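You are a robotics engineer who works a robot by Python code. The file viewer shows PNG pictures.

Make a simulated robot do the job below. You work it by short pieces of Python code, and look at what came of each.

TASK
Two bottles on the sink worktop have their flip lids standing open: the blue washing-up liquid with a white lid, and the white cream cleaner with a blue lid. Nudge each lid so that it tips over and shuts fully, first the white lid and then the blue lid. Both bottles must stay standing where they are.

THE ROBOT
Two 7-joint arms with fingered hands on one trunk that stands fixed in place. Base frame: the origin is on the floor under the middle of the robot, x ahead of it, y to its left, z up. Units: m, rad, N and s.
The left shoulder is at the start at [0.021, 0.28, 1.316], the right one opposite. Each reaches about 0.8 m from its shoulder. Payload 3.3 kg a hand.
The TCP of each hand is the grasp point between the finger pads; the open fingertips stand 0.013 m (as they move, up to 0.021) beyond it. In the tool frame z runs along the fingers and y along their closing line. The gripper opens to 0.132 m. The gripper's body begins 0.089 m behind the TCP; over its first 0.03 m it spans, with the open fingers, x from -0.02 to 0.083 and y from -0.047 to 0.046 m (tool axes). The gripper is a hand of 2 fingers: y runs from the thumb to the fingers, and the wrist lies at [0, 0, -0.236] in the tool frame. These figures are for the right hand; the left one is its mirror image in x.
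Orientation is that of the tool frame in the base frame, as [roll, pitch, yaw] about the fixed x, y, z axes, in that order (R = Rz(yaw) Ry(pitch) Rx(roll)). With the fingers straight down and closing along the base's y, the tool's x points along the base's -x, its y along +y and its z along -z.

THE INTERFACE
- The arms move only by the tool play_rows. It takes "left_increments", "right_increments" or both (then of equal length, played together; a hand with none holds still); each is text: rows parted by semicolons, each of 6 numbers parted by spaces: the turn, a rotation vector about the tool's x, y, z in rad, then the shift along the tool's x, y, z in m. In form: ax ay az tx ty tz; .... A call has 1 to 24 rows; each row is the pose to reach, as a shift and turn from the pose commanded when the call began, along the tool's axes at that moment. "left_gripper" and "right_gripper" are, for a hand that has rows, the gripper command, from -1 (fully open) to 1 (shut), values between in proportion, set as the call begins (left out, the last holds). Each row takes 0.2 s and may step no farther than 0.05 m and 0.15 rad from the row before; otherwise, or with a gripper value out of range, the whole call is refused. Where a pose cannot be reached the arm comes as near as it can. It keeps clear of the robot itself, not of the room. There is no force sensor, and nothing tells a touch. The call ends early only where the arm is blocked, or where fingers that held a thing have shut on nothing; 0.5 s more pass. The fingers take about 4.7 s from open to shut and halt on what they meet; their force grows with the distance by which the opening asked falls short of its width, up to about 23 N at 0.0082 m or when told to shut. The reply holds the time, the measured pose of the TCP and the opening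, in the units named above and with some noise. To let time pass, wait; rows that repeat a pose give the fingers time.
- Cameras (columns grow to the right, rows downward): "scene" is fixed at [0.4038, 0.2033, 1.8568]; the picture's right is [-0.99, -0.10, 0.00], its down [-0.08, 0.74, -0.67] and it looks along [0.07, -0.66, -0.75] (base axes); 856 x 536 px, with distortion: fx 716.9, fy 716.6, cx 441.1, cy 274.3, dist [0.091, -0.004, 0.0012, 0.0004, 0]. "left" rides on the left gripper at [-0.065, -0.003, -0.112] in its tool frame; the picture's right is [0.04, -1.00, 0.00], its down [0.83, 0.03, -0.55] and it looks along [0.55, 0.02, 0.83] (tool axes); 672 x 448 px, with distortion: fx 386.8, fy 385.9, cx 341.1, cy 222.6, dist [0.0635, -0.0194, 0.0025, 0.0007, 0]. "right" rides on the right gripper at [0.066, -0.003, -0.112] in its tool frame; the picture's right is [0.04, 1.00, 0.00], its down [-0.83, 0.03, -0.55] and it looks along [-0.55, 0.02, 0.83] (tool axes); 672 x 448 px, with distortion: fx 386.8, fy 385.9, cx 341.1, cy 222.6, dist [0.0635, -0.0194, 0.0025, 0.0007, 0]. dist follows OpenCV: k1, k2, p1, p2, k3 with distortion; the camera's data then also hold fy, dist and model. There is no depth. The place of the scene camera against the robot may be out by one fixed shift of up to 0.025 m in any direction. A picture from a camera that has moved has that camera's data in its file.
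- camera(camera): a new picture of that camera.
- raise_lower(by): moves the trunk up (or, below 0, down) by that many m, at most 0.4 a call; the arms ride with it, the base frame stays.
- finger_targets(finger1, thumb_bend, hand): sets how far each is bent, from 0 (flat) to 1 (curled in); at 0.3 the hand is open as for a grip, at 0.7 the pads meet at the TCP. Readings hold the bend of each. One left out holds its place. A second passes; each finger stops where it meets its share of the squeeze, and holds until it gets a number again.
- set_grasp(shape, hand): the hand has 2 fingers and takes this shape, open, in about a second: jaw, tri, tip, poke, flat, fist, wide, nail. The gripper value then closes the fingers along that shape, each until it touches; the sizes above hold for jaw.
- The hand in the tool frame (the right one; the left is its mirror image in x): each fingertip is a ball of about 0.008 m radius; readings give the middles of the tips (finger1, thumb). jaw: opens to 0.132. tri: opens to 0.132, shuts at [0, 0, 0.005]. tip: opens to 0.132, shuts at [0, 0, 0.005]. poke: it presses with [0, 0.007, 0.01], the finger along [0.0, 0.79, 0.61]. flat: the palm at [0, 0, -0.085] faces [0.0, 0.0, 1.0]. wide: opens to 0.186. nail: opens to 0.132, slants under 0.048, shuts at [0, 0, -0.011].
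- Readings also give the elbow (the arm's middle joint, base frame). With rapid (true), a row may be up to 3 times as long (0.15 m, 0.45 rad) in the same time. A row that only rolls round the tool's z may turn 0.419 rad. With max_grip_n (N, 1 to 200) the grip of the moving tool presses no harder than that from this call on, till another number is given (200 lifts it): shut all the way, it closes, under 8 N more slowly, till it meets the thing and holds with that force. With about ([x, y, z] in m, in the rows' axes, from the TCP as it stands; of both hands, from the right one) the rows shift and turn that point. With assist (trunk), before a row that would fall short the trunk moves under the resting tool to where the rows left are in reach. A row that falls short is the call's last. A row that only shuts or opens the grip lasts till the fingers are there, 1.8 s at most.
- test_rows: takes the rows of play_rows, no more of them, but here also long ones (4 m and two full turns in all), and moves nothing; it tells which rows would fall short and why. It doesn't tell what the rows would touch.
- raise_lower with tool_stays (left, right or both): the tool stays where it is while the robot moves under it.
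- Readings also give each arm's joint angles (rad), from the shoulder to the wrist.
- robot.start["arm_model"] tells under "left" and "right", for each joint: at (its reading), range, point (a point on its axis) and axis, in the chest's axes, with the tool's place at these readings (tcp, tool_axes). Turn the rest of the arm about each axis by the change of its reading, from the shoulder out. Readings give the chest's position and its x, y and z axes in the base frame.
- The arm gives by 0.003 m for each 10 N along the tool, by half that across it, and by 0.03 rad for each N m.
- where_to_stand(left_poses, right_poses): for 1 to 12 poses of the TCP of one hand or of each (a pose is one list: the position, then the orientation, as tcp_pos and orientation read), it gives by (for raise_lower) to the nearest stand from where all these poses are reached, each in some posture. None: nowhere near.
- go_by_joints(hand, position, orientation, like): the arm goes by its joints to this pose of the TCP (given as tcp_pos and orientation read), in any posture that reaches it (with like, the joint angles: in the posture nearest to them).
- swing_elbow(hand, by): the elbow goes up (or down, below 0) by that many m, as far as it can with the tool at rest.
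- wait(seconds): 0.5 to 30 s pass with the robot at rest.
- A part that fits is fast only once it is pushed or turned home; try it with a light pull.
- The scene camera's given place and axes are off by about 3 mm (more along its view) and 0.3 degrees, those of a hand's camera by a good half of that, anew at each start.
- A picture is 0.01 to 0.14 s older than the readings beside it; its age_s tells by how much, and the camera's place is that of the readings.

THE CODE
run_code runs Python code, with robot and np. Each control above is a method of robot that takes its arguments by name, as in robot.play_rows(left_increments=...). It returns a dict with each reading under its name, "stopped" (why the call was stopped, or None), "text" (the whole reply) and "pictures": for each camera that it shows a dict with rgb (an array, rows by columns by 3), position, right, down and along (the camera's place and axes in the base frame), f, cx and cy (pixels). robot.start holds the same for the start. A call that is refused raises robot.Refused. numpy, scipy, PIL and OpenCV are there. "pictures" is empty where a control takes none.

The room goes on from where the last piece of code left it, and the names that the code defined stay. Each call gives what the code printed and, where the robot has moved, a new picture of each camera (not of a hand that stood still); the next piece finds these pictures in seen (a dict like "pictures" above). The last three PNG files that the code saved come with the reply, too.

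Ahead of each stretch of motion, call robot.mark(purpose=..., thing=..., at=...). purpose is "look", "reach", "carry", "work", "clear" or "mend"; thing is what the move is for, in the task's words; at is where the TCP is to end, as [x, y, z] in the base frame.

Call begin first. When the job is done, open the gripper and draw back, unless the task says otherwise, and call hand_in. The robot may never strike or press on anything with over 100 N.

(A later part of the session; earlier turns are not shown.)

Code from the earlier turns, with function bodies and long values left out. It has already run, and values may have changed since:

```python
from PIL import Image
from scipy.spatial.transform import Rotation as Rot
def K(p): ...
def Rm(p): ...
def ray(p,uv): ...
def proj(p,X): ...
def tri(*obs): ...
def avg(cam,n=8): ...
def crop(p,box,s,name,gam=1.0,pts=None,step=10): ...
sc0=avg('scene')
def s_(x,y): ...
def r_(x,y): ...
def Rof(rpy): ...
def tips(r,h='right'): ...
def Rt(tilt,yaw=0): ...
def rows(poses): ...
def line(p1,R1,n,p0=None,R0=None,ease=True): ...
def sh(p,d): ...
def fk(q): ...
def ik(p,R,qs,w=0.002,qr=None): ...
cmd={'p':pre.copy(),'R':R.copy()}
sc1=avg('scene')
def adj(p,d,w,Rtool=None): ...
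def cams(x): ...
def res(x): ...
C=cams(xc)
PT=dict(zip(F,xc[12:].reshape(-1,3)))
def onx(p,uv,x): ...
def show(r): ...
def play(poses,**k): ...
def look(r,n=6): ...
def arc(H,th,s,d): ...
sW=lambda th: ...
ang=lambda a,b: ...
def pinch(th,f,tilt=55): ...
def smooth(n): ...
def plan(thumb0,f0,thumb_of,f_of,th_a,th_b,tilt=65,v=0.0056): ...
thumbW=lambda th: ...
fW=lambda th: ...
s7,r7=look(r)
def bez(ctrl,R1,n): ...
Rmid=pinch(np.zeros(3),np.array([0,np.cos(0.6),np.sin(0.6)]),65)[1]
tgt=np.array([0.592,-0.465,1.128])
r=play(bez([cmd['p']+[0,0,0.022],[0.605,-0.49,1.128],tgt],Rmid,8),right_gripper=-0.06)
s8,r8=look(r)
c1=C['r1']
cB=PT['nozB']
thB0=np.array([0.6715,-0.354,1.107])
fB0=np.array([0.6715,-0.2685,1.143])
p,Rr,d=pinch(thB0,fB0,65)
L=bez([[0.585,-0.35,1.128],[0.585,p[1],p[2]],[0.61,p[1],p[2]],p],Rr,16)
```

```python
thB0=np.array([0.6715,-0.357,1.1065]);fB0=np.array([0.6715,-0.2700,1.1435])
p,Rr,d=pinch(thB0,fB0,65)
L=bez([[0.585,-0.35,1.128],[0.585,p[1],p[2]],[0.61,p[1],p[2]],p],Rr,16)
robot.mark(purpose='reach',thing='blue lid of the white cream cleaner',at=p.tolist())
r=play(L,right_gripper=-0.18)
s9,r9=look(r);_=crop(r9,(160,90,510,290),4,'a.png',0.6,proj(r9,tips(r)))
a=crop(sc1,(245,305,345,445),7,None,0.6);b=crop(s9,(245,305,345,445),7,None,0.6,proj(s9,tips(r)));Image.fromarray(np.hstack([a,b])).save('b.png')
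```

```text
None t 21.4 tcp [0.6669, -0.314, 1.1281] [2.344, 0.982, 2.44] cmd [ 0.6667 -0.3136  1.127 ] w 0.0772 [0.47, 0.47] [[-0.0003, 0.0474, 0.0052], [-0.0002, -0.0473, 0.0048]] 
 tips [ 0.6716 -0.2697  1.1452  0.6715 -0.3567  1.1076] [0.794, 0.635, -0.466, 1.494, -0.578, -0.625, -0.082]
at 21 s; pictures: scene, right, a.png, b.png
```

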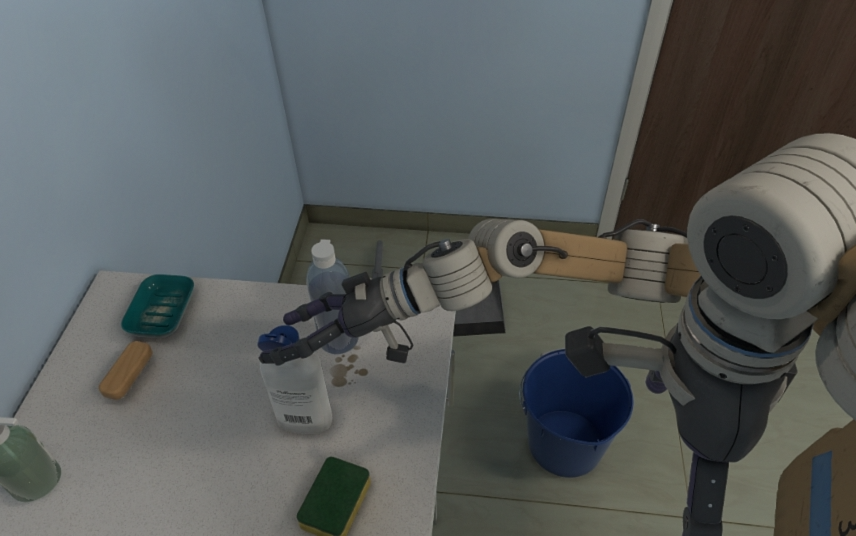

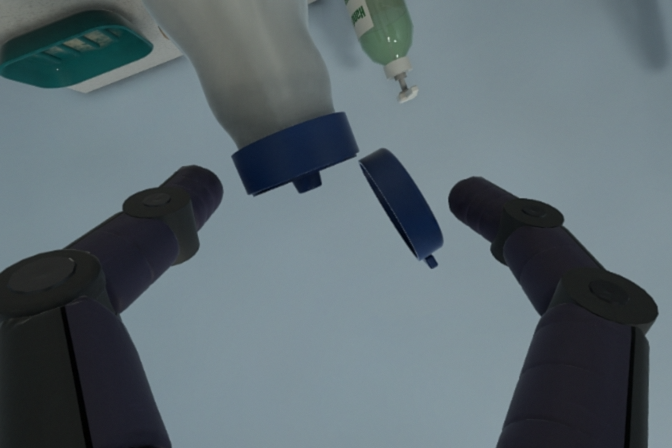

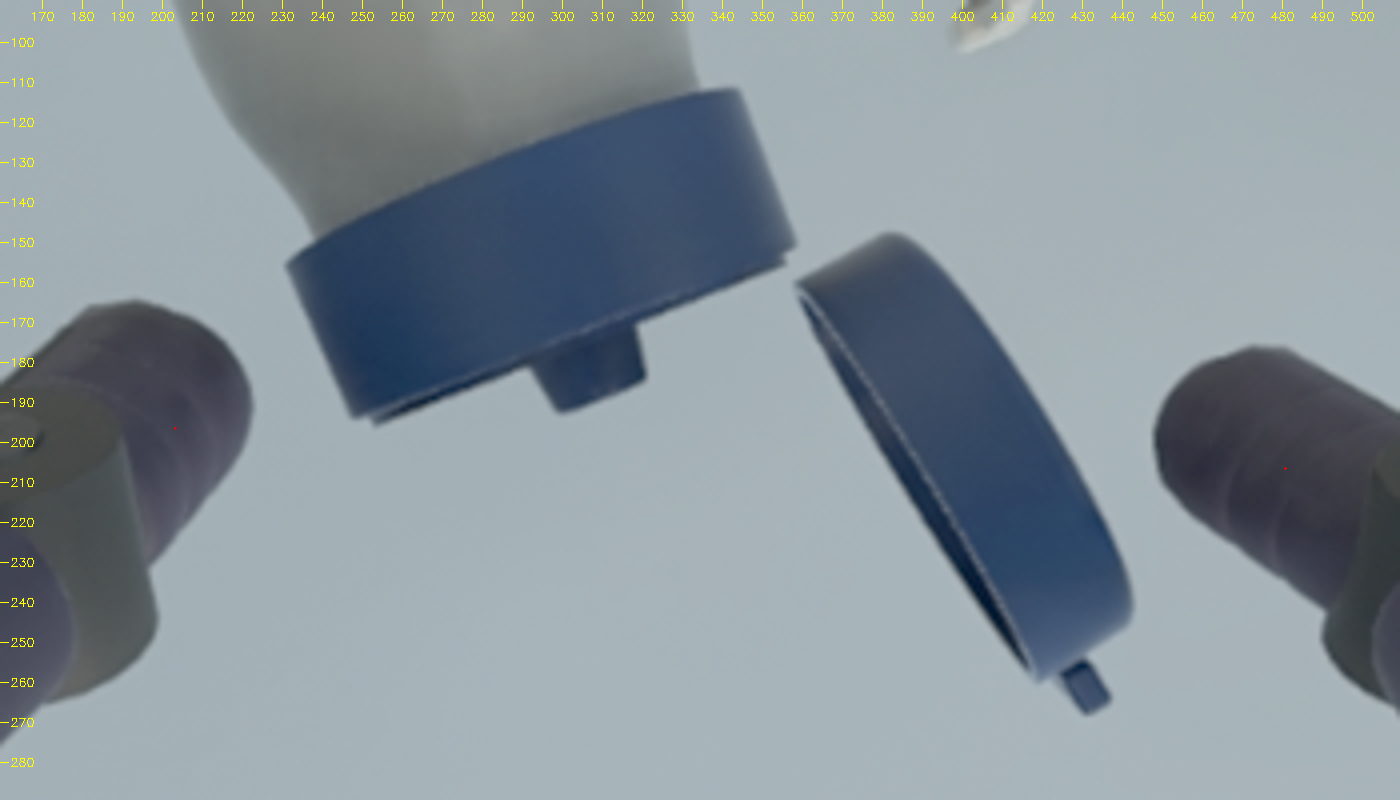

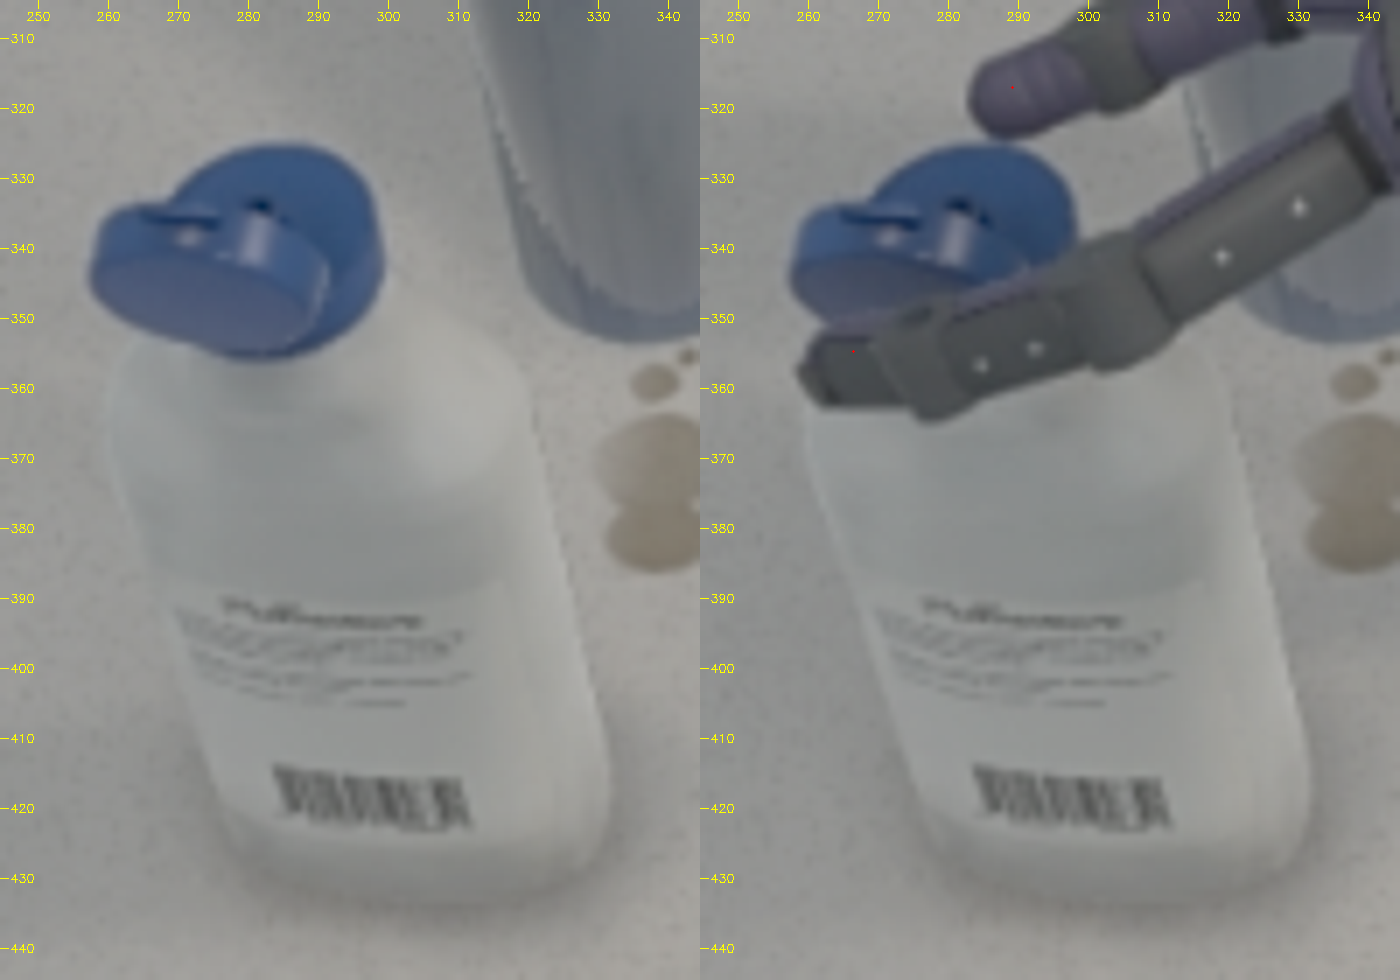

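```python
M={n:onx(r9,uv,0.6715) for n,uv in dict(front=(247.5,194),frontlow=(230.7,155.5),back=(358.5,150.5),lid_in_bot=(358,160),lid_out_bot=(383,147.3),lid_in_top=(419,260),lid_out_top=(442,245.5)).items()};print(M,ang(M['lid_in_bot'],M['lid_in_top']))
HB=np.r_[0.6715,((M['back']+M['lid_in_bot'])/2)[1:]];yf=M['front'][1];zc=M['front'][2];print(HB)
assert abs(yf+0.3407)<0.003 and abs(zc-1.112)<0.003
thumbB=lambda th:np.array([0.6715,yf-0.0097,zc-0.0062-0.0028*(100-th)/60])
fB=lambda th:arc(HB,th,0.023+0.010*th/100,0.0185)
L,g=plan(thB0,fB0,thumbB,fB,99,42);print(g)
robot.mark(purpose='work',thing='blue lid of the white cream cleaner',at=L[-1][0].tolist())
r=play(L,right_gripper=float(g),max_grip_n=8)
s10,r10=look(r);_=crop(r10,(200,70,480,270),5,'a.png',0.6,proj(r10,tips(r)))
a=crop(sc1,(245,305,345,445),7,None,0.6);b=crop(s10,(245,305,345,445),7,None,0.6,proj(s10,tips(r)));Image.fromarray(np.hstack([a,b])).save('b.png')
```

```text
{'front': array([ 0.6715, -0.3426,  1.1121]), 'frontlow': array([ 0.6715, -0.3427,  1.0983]), 'back': array([ 0.6715, -0.3022,  1.1121]), 'lid_in_bot': array([ 0.6715, -0.3035,  1.115 ]), 'lid_out_bot': array([ 0.6715, -0.2941,  1.1141]), 'lid_in_top': array([ 0.6715, -0.2959,  1.1553]), 'lid_out_top': array([ 0.6715, -0.2866,  1.1533])} 100.698904689221
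[ 0.6715 -0.3028  1.1135]
[ 0.6715 -0.3549  1.1062] [ 0.6715 -0.2742  1.1433] 0.0888 24.7
[ 0.6715 -0.3528  1.1059] [ 0.6715 -0.2784  1.1432] 0.0831 26.6
[ 0.6715 -0.3523  1.1053] [ 0.6715 -0.2861  1.1462] 0.0778 31.7
[ 0.6715 -0.3523  1.1046] [ 0.6715 -0.2946  1.148 ] 0.0722 36.9
[ 0.6715 -0.3523  1.104 ] [ 0.6715 -0.3023  1.1478] 0.0664 41.2
[ 0.6715 -0.3523  1.1034] [ 0.6715 -0.309   1.1461] 0.0609 44.6
[ 0.6715 -0.3523  1.1032] [ 0.6715 -0.3107  1.1455] 0.0593 45.4
0.3757177166647223
stopped in row 7 (right hand): the held thing left the tool; the commanded pose is now the measured one t 23.1 tcp [0.6657, -0.3324, 1.1262] [1.972, 0.691, 2.157] cmd [ 0.6667 -0.3324  1.1262] w 0.0407 [0.58, 0.57] [[-0.0001, 0.0278, 0.0048], [0.0002, -0.0308, 0.0047]] 
 tips [ 0.6701 -0.3114  1.1445  0.6698 -0.3526  1.1028] [0.716, 0.632, -0.293, 1.382, -0.63, -0.353, 0.115]
at 23 s; pictures: scene, right, a.png, b.png
```

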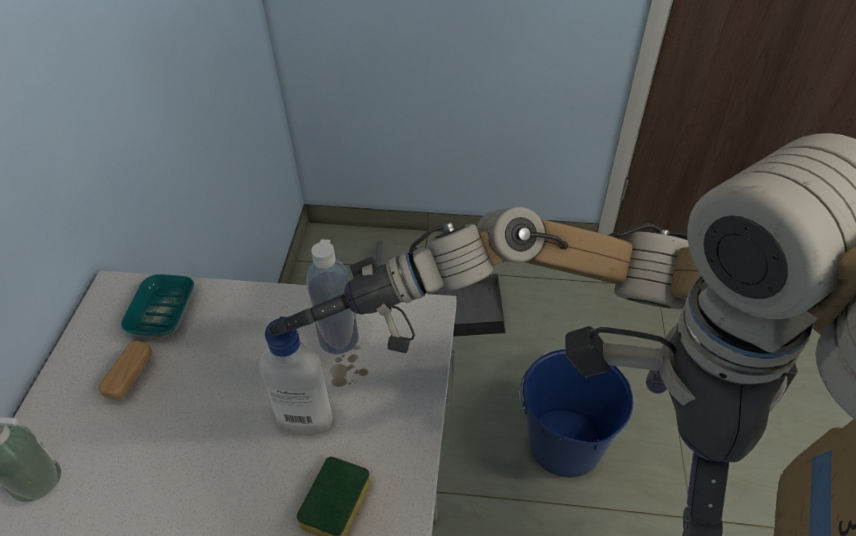

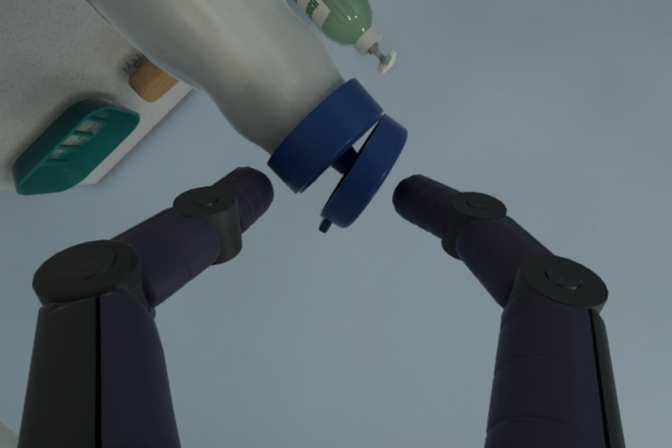

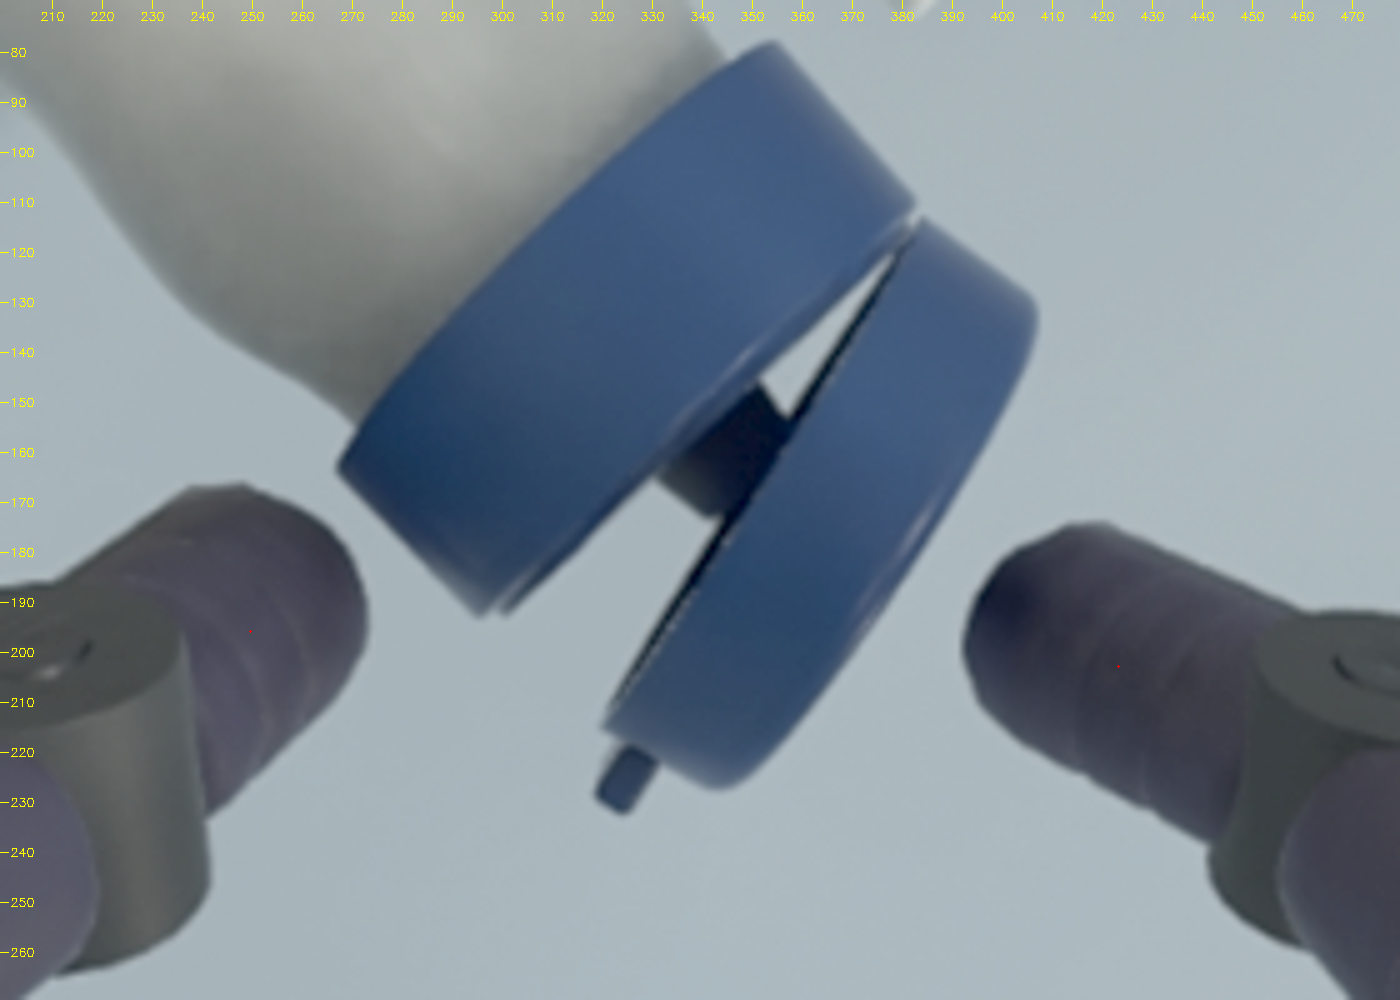

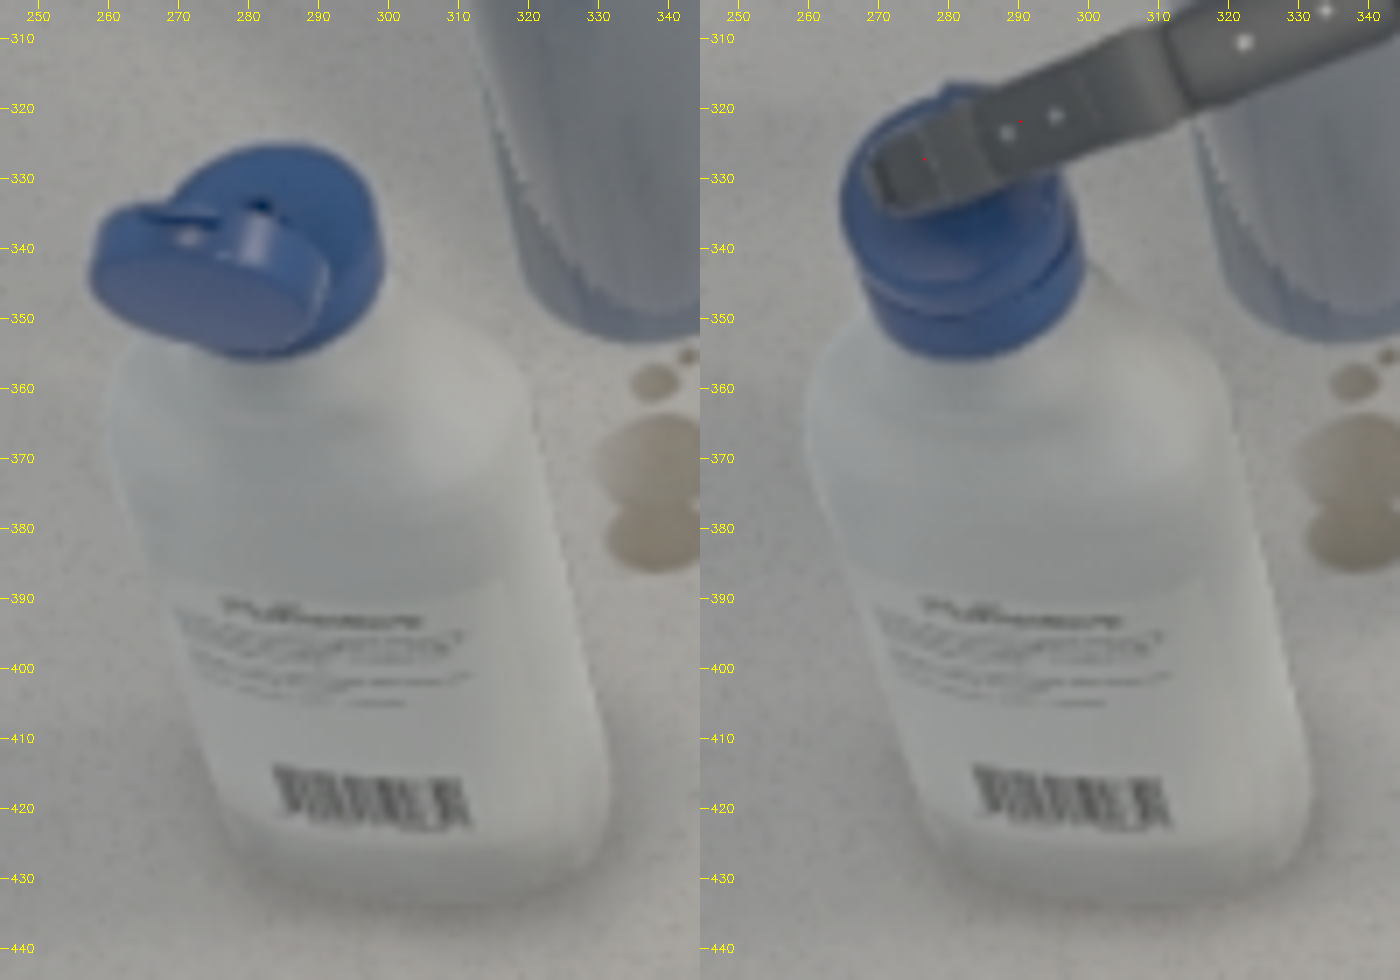

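```python
cmd={'p':np.array(r['right_tcp_pos']),'R':Rof(r['right_orientation'])}
M={n:onx(r10,uv,0.6715) for n,uv in dict(front=(295.5,193),back=(383,110),lid_in_bot=(384,113),lid_out_bot=(408,130),lid_in_top=(319.7,214.7)).items()};print(M,ang(M['lid_in_bot'],M['lid_in_top']))
cy=(M['front'][1]+M['back'][1])/2;zc=(M['front'][2]+M['back'][2])/2
f=tips(r)[0];off=f-cmd['p'];zt=zc+0.0113+0.0070
B=np.array([[0.6706,cy+0.0083,zt+0.0127],[0.6712,cy+0.0050,zt+0.0095],[0.6715,cy+0.0028,zt+0.0062],[0.6715,cy+0.0014,zt+0.0037],[0.6715,cy+0.0005,zt+0.0018],[0.6715,cy,zt+0.0006],[0.6715,cy,zt]]);print(f,B)
robot.mark(purpose='work',thing='blue lid of the white cream cleaner',at=(B[-1]-off).tolist())
Rr=cmd['R'];r=play([(b-off,Rr) for b in B])
s11,r11=look(r);_=crop(r11,(220,70,500,270),5,'a.png',0.6,proj(r11,tips(r)))
a=crop(sc1,(245,305,345,445),7,None,0.6);b=crop(s11,(245,305,345,445),7,None,0.6,proj(s11,tips(r)));Image.fromarray(np.hstack([a,b])).save('b.png')
```

```text
{'front': array([ 0.6715, -0.3409,  1.1126]), 'back': array([ 0.6715, -0.3007,  1.1126]), 'lid_in_bot': array([ 0.6715, -0.3011,  1.1135]), 'lid_out_bot': array([ 0.6715, -0.2989,  1.123 ]), 'lid_in_top': array([ 0.6715, -0.34  ,  1.1236])} 14.568048918614254
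[ 0.6701 -0.3114  1.1445] [[ 0.6706 -0.3125  1.1436]
 [ 0.6712 -0.3158  1.1404]
 [ 0.6715 -0.318   1.1371]
 [ 0.6715 -0.3194  1.1346]
 [ 0.6715 -0.3203  1.1327]
 [ 0.6715 -0.3208  1.1315]
 [ 0.6715 -0.3208  1.1309]]
None t 25.0 tcp [0.6676, -0.3413, 1.1137] [1.97, 0.691, 2.157] cmd [ 0.6671 -0.3418  1.1125] w 0.0412 [0.57, 0.58] [[-0.0003, 0.0287, 0.0047], [0.0, -0.0289, 0.0051]] 
 tips [ 0.6719 -0.3199  1.1329  0.6722 -0.3601  1.0917] [0.702, 0.637, -0.295, 1.335, -0.607, -0.302, 0.082]
at 25 s; pictures: scene, right, a.png, b.png
```

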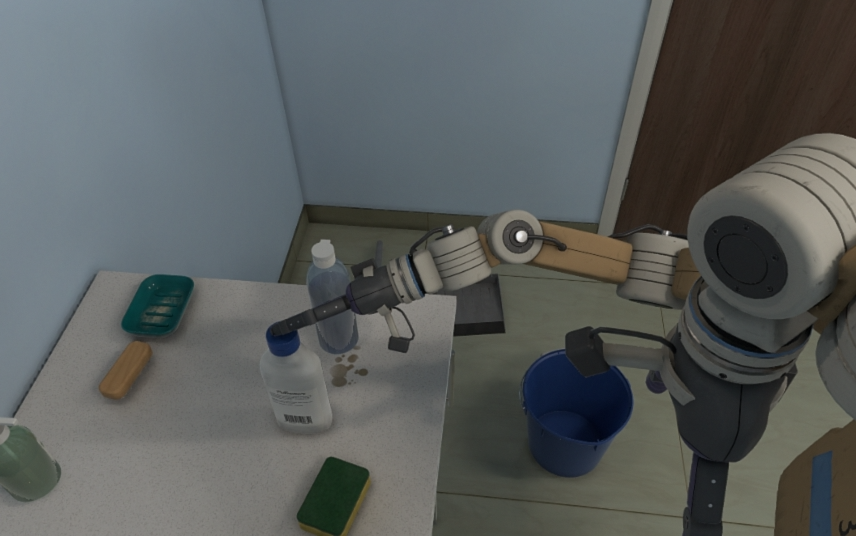

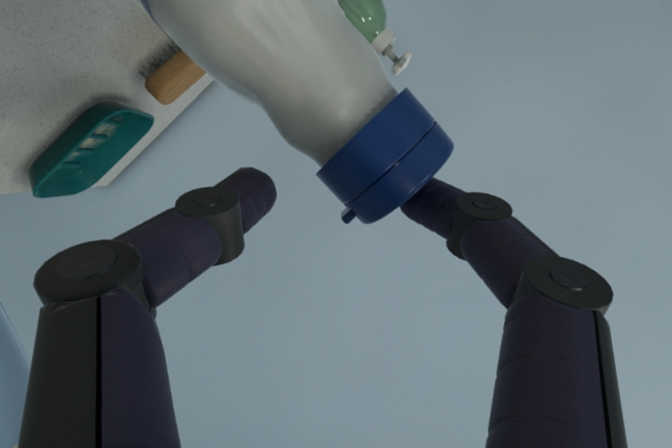

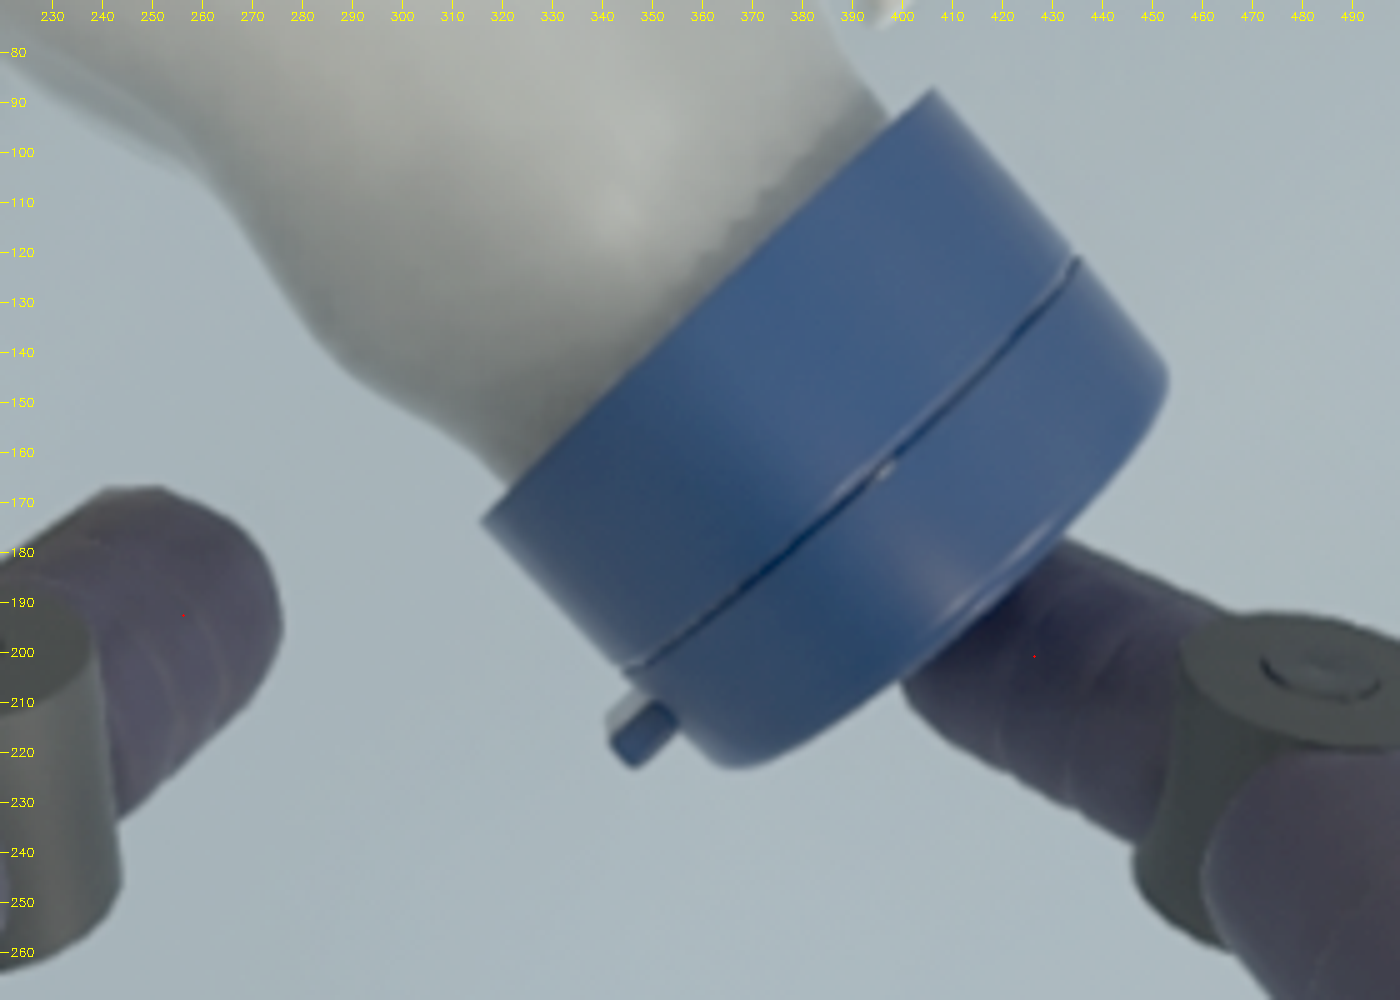

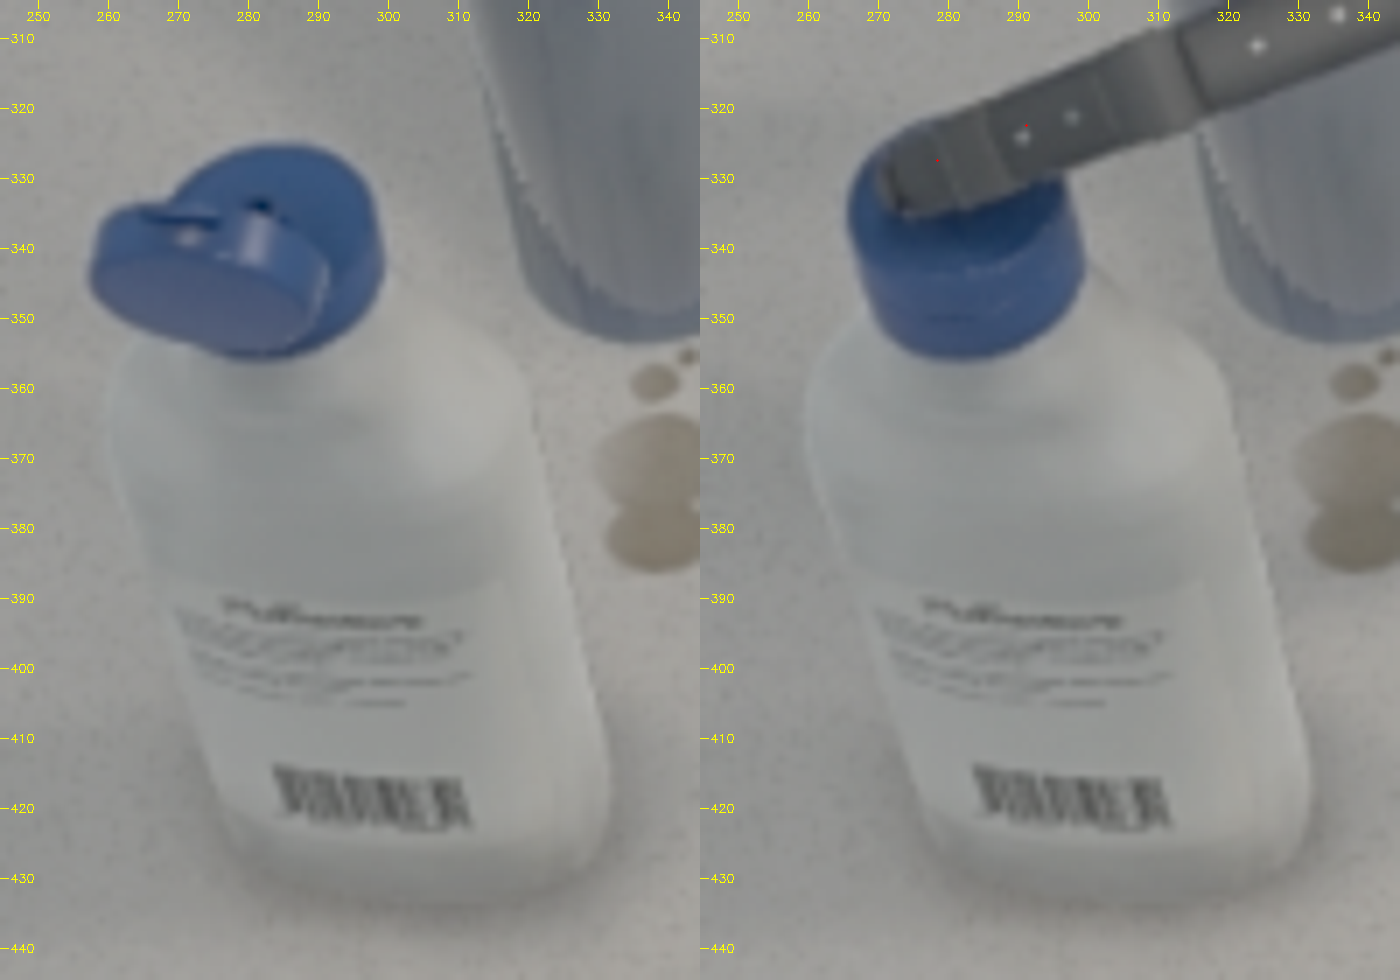

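```python
Rend=pinch(np.zeros(3),np.array([0,np.cos(0.3),np.sin(0.3)]),62)[1]
tgt=np.array([0.525,-0.345,1.165])
L=bez([cmd['p']+[0,0,0.028],[0.62,-0.338,1.15],tgt],Rend,16)
print(robot.test_rows(right_increments=rows(L))['text'])
robot.mark(purpose='clear',thing='blue lid of the white cream cleaner',at=tgt.tolist())
r=play(L,right_gripper=-1)
s12,r12=look(r);_=crop(r12,(100,60,460,230),4,'a.png',0.6)
a=crop(sc0,(245,225,375,445),5,None,0.7);b=crop(s12,(245,225,375,445),5,None,0.7);Image.fromarray(np.hstack([a,b])).save('b.png')
```

```text
every row is in reach
right fingertips at the last pose, as now bent (base frame): [[0.53, -0.316, 1.171], [0.531, -0.372, 1.154]]
None t 28.6 tcp [0.5259, -0.345, 1.1655] [2.553, 1.005, 2.625] cmd [ 0.525 -0.345  1.165] w 0.1304 [0.3, 0.31] [[0.0007, 0.0741, 0.0048], [0.0004, -0.0739, 0.0036]] 
 tips [ 0.5301 -0.2734  1.1848  0.5287 -0.415   1.1416] [0.62, 1.004, -0.257, 2.145, -1.075, -0.714, 0.532]
at 29 s; pictures: scene, right, a.png, b.png
```

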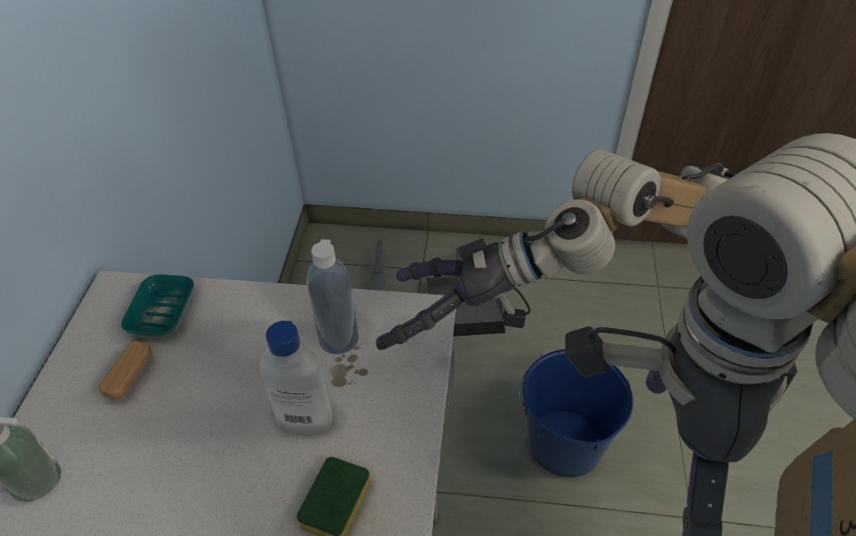

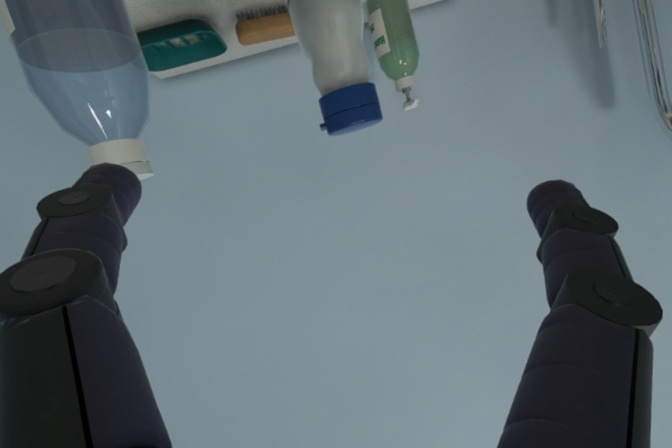

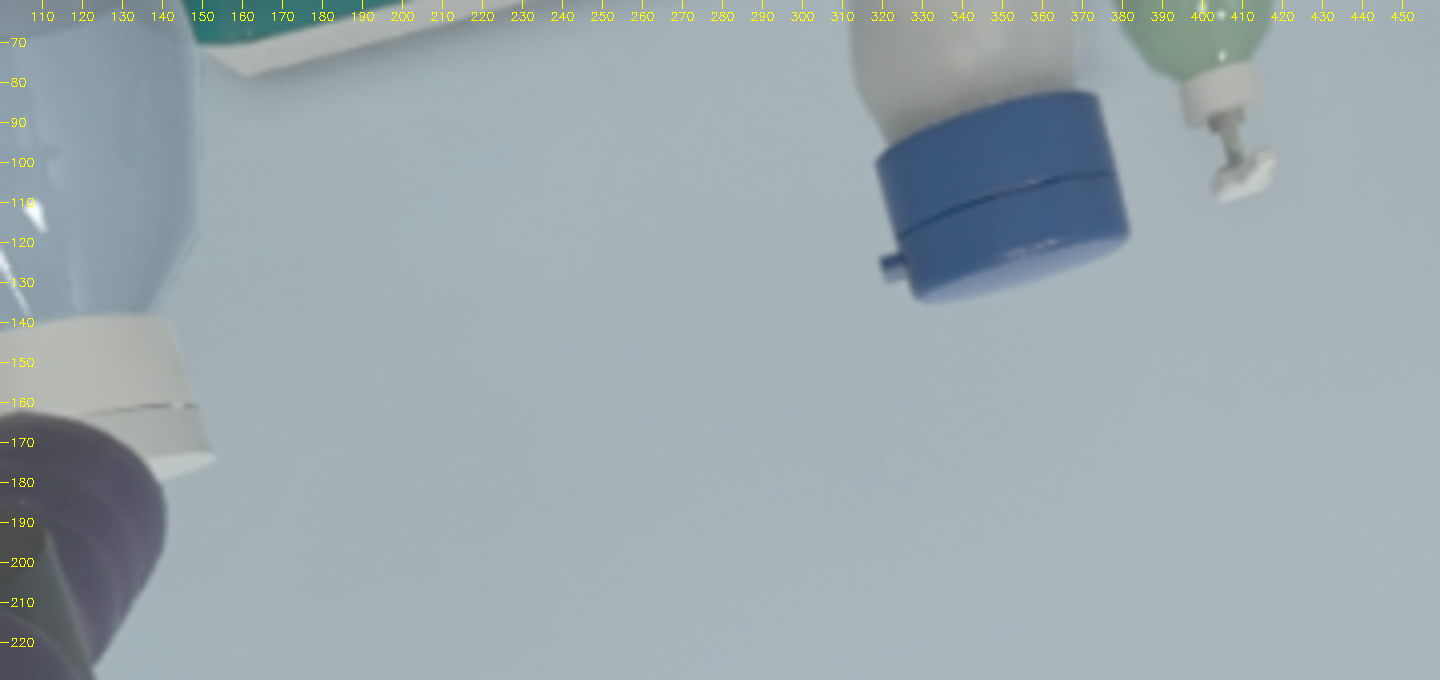

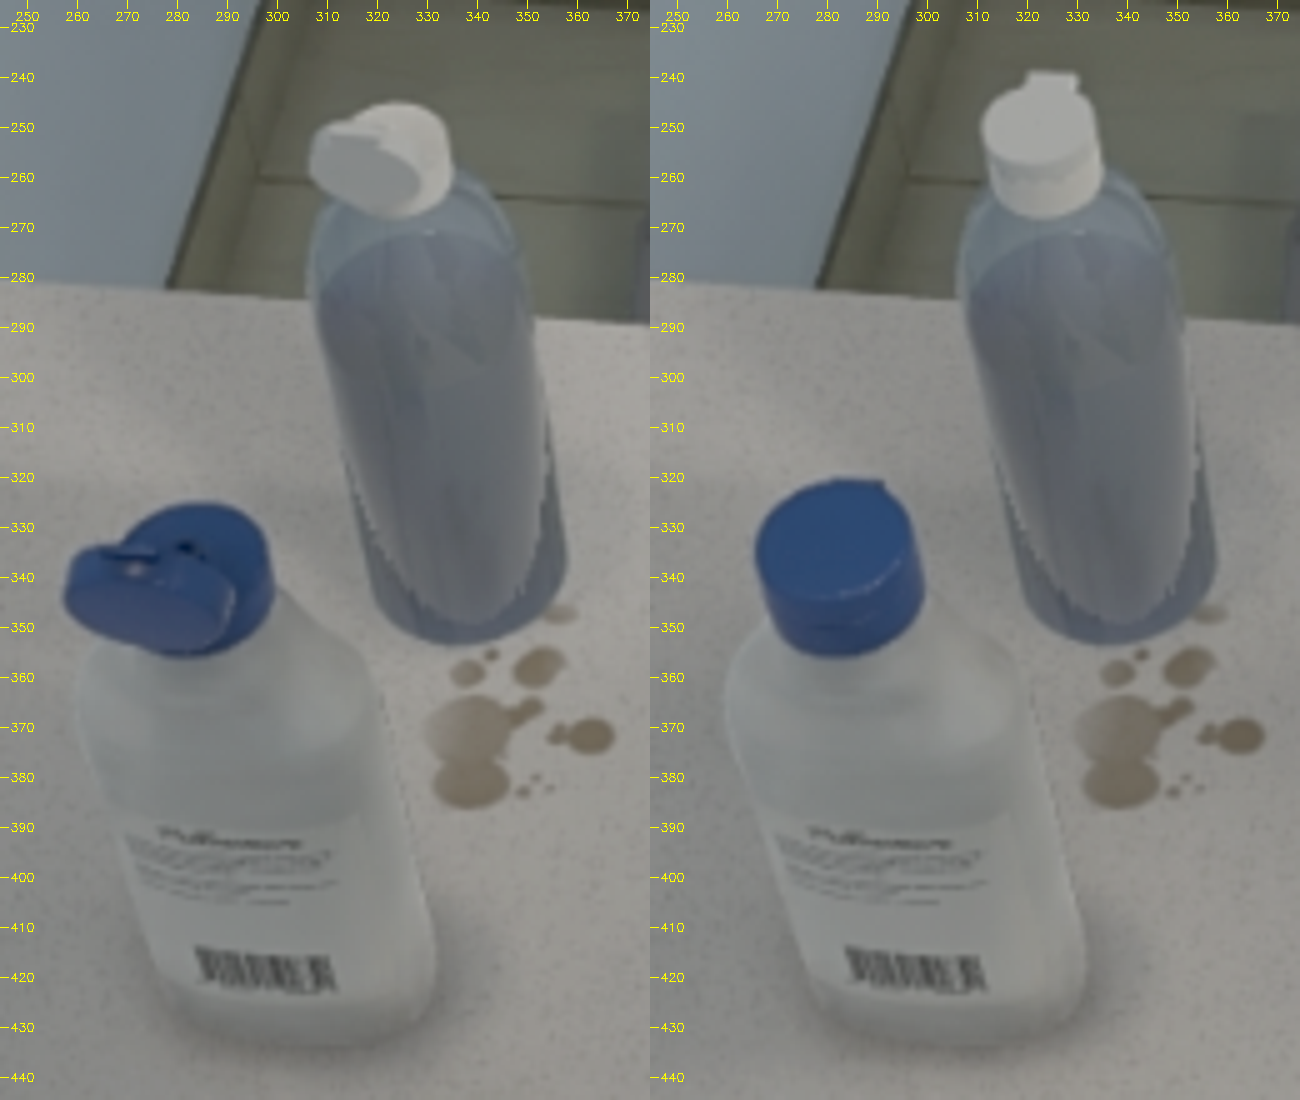

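Request:
hand_in()

```text
Handed in.
```

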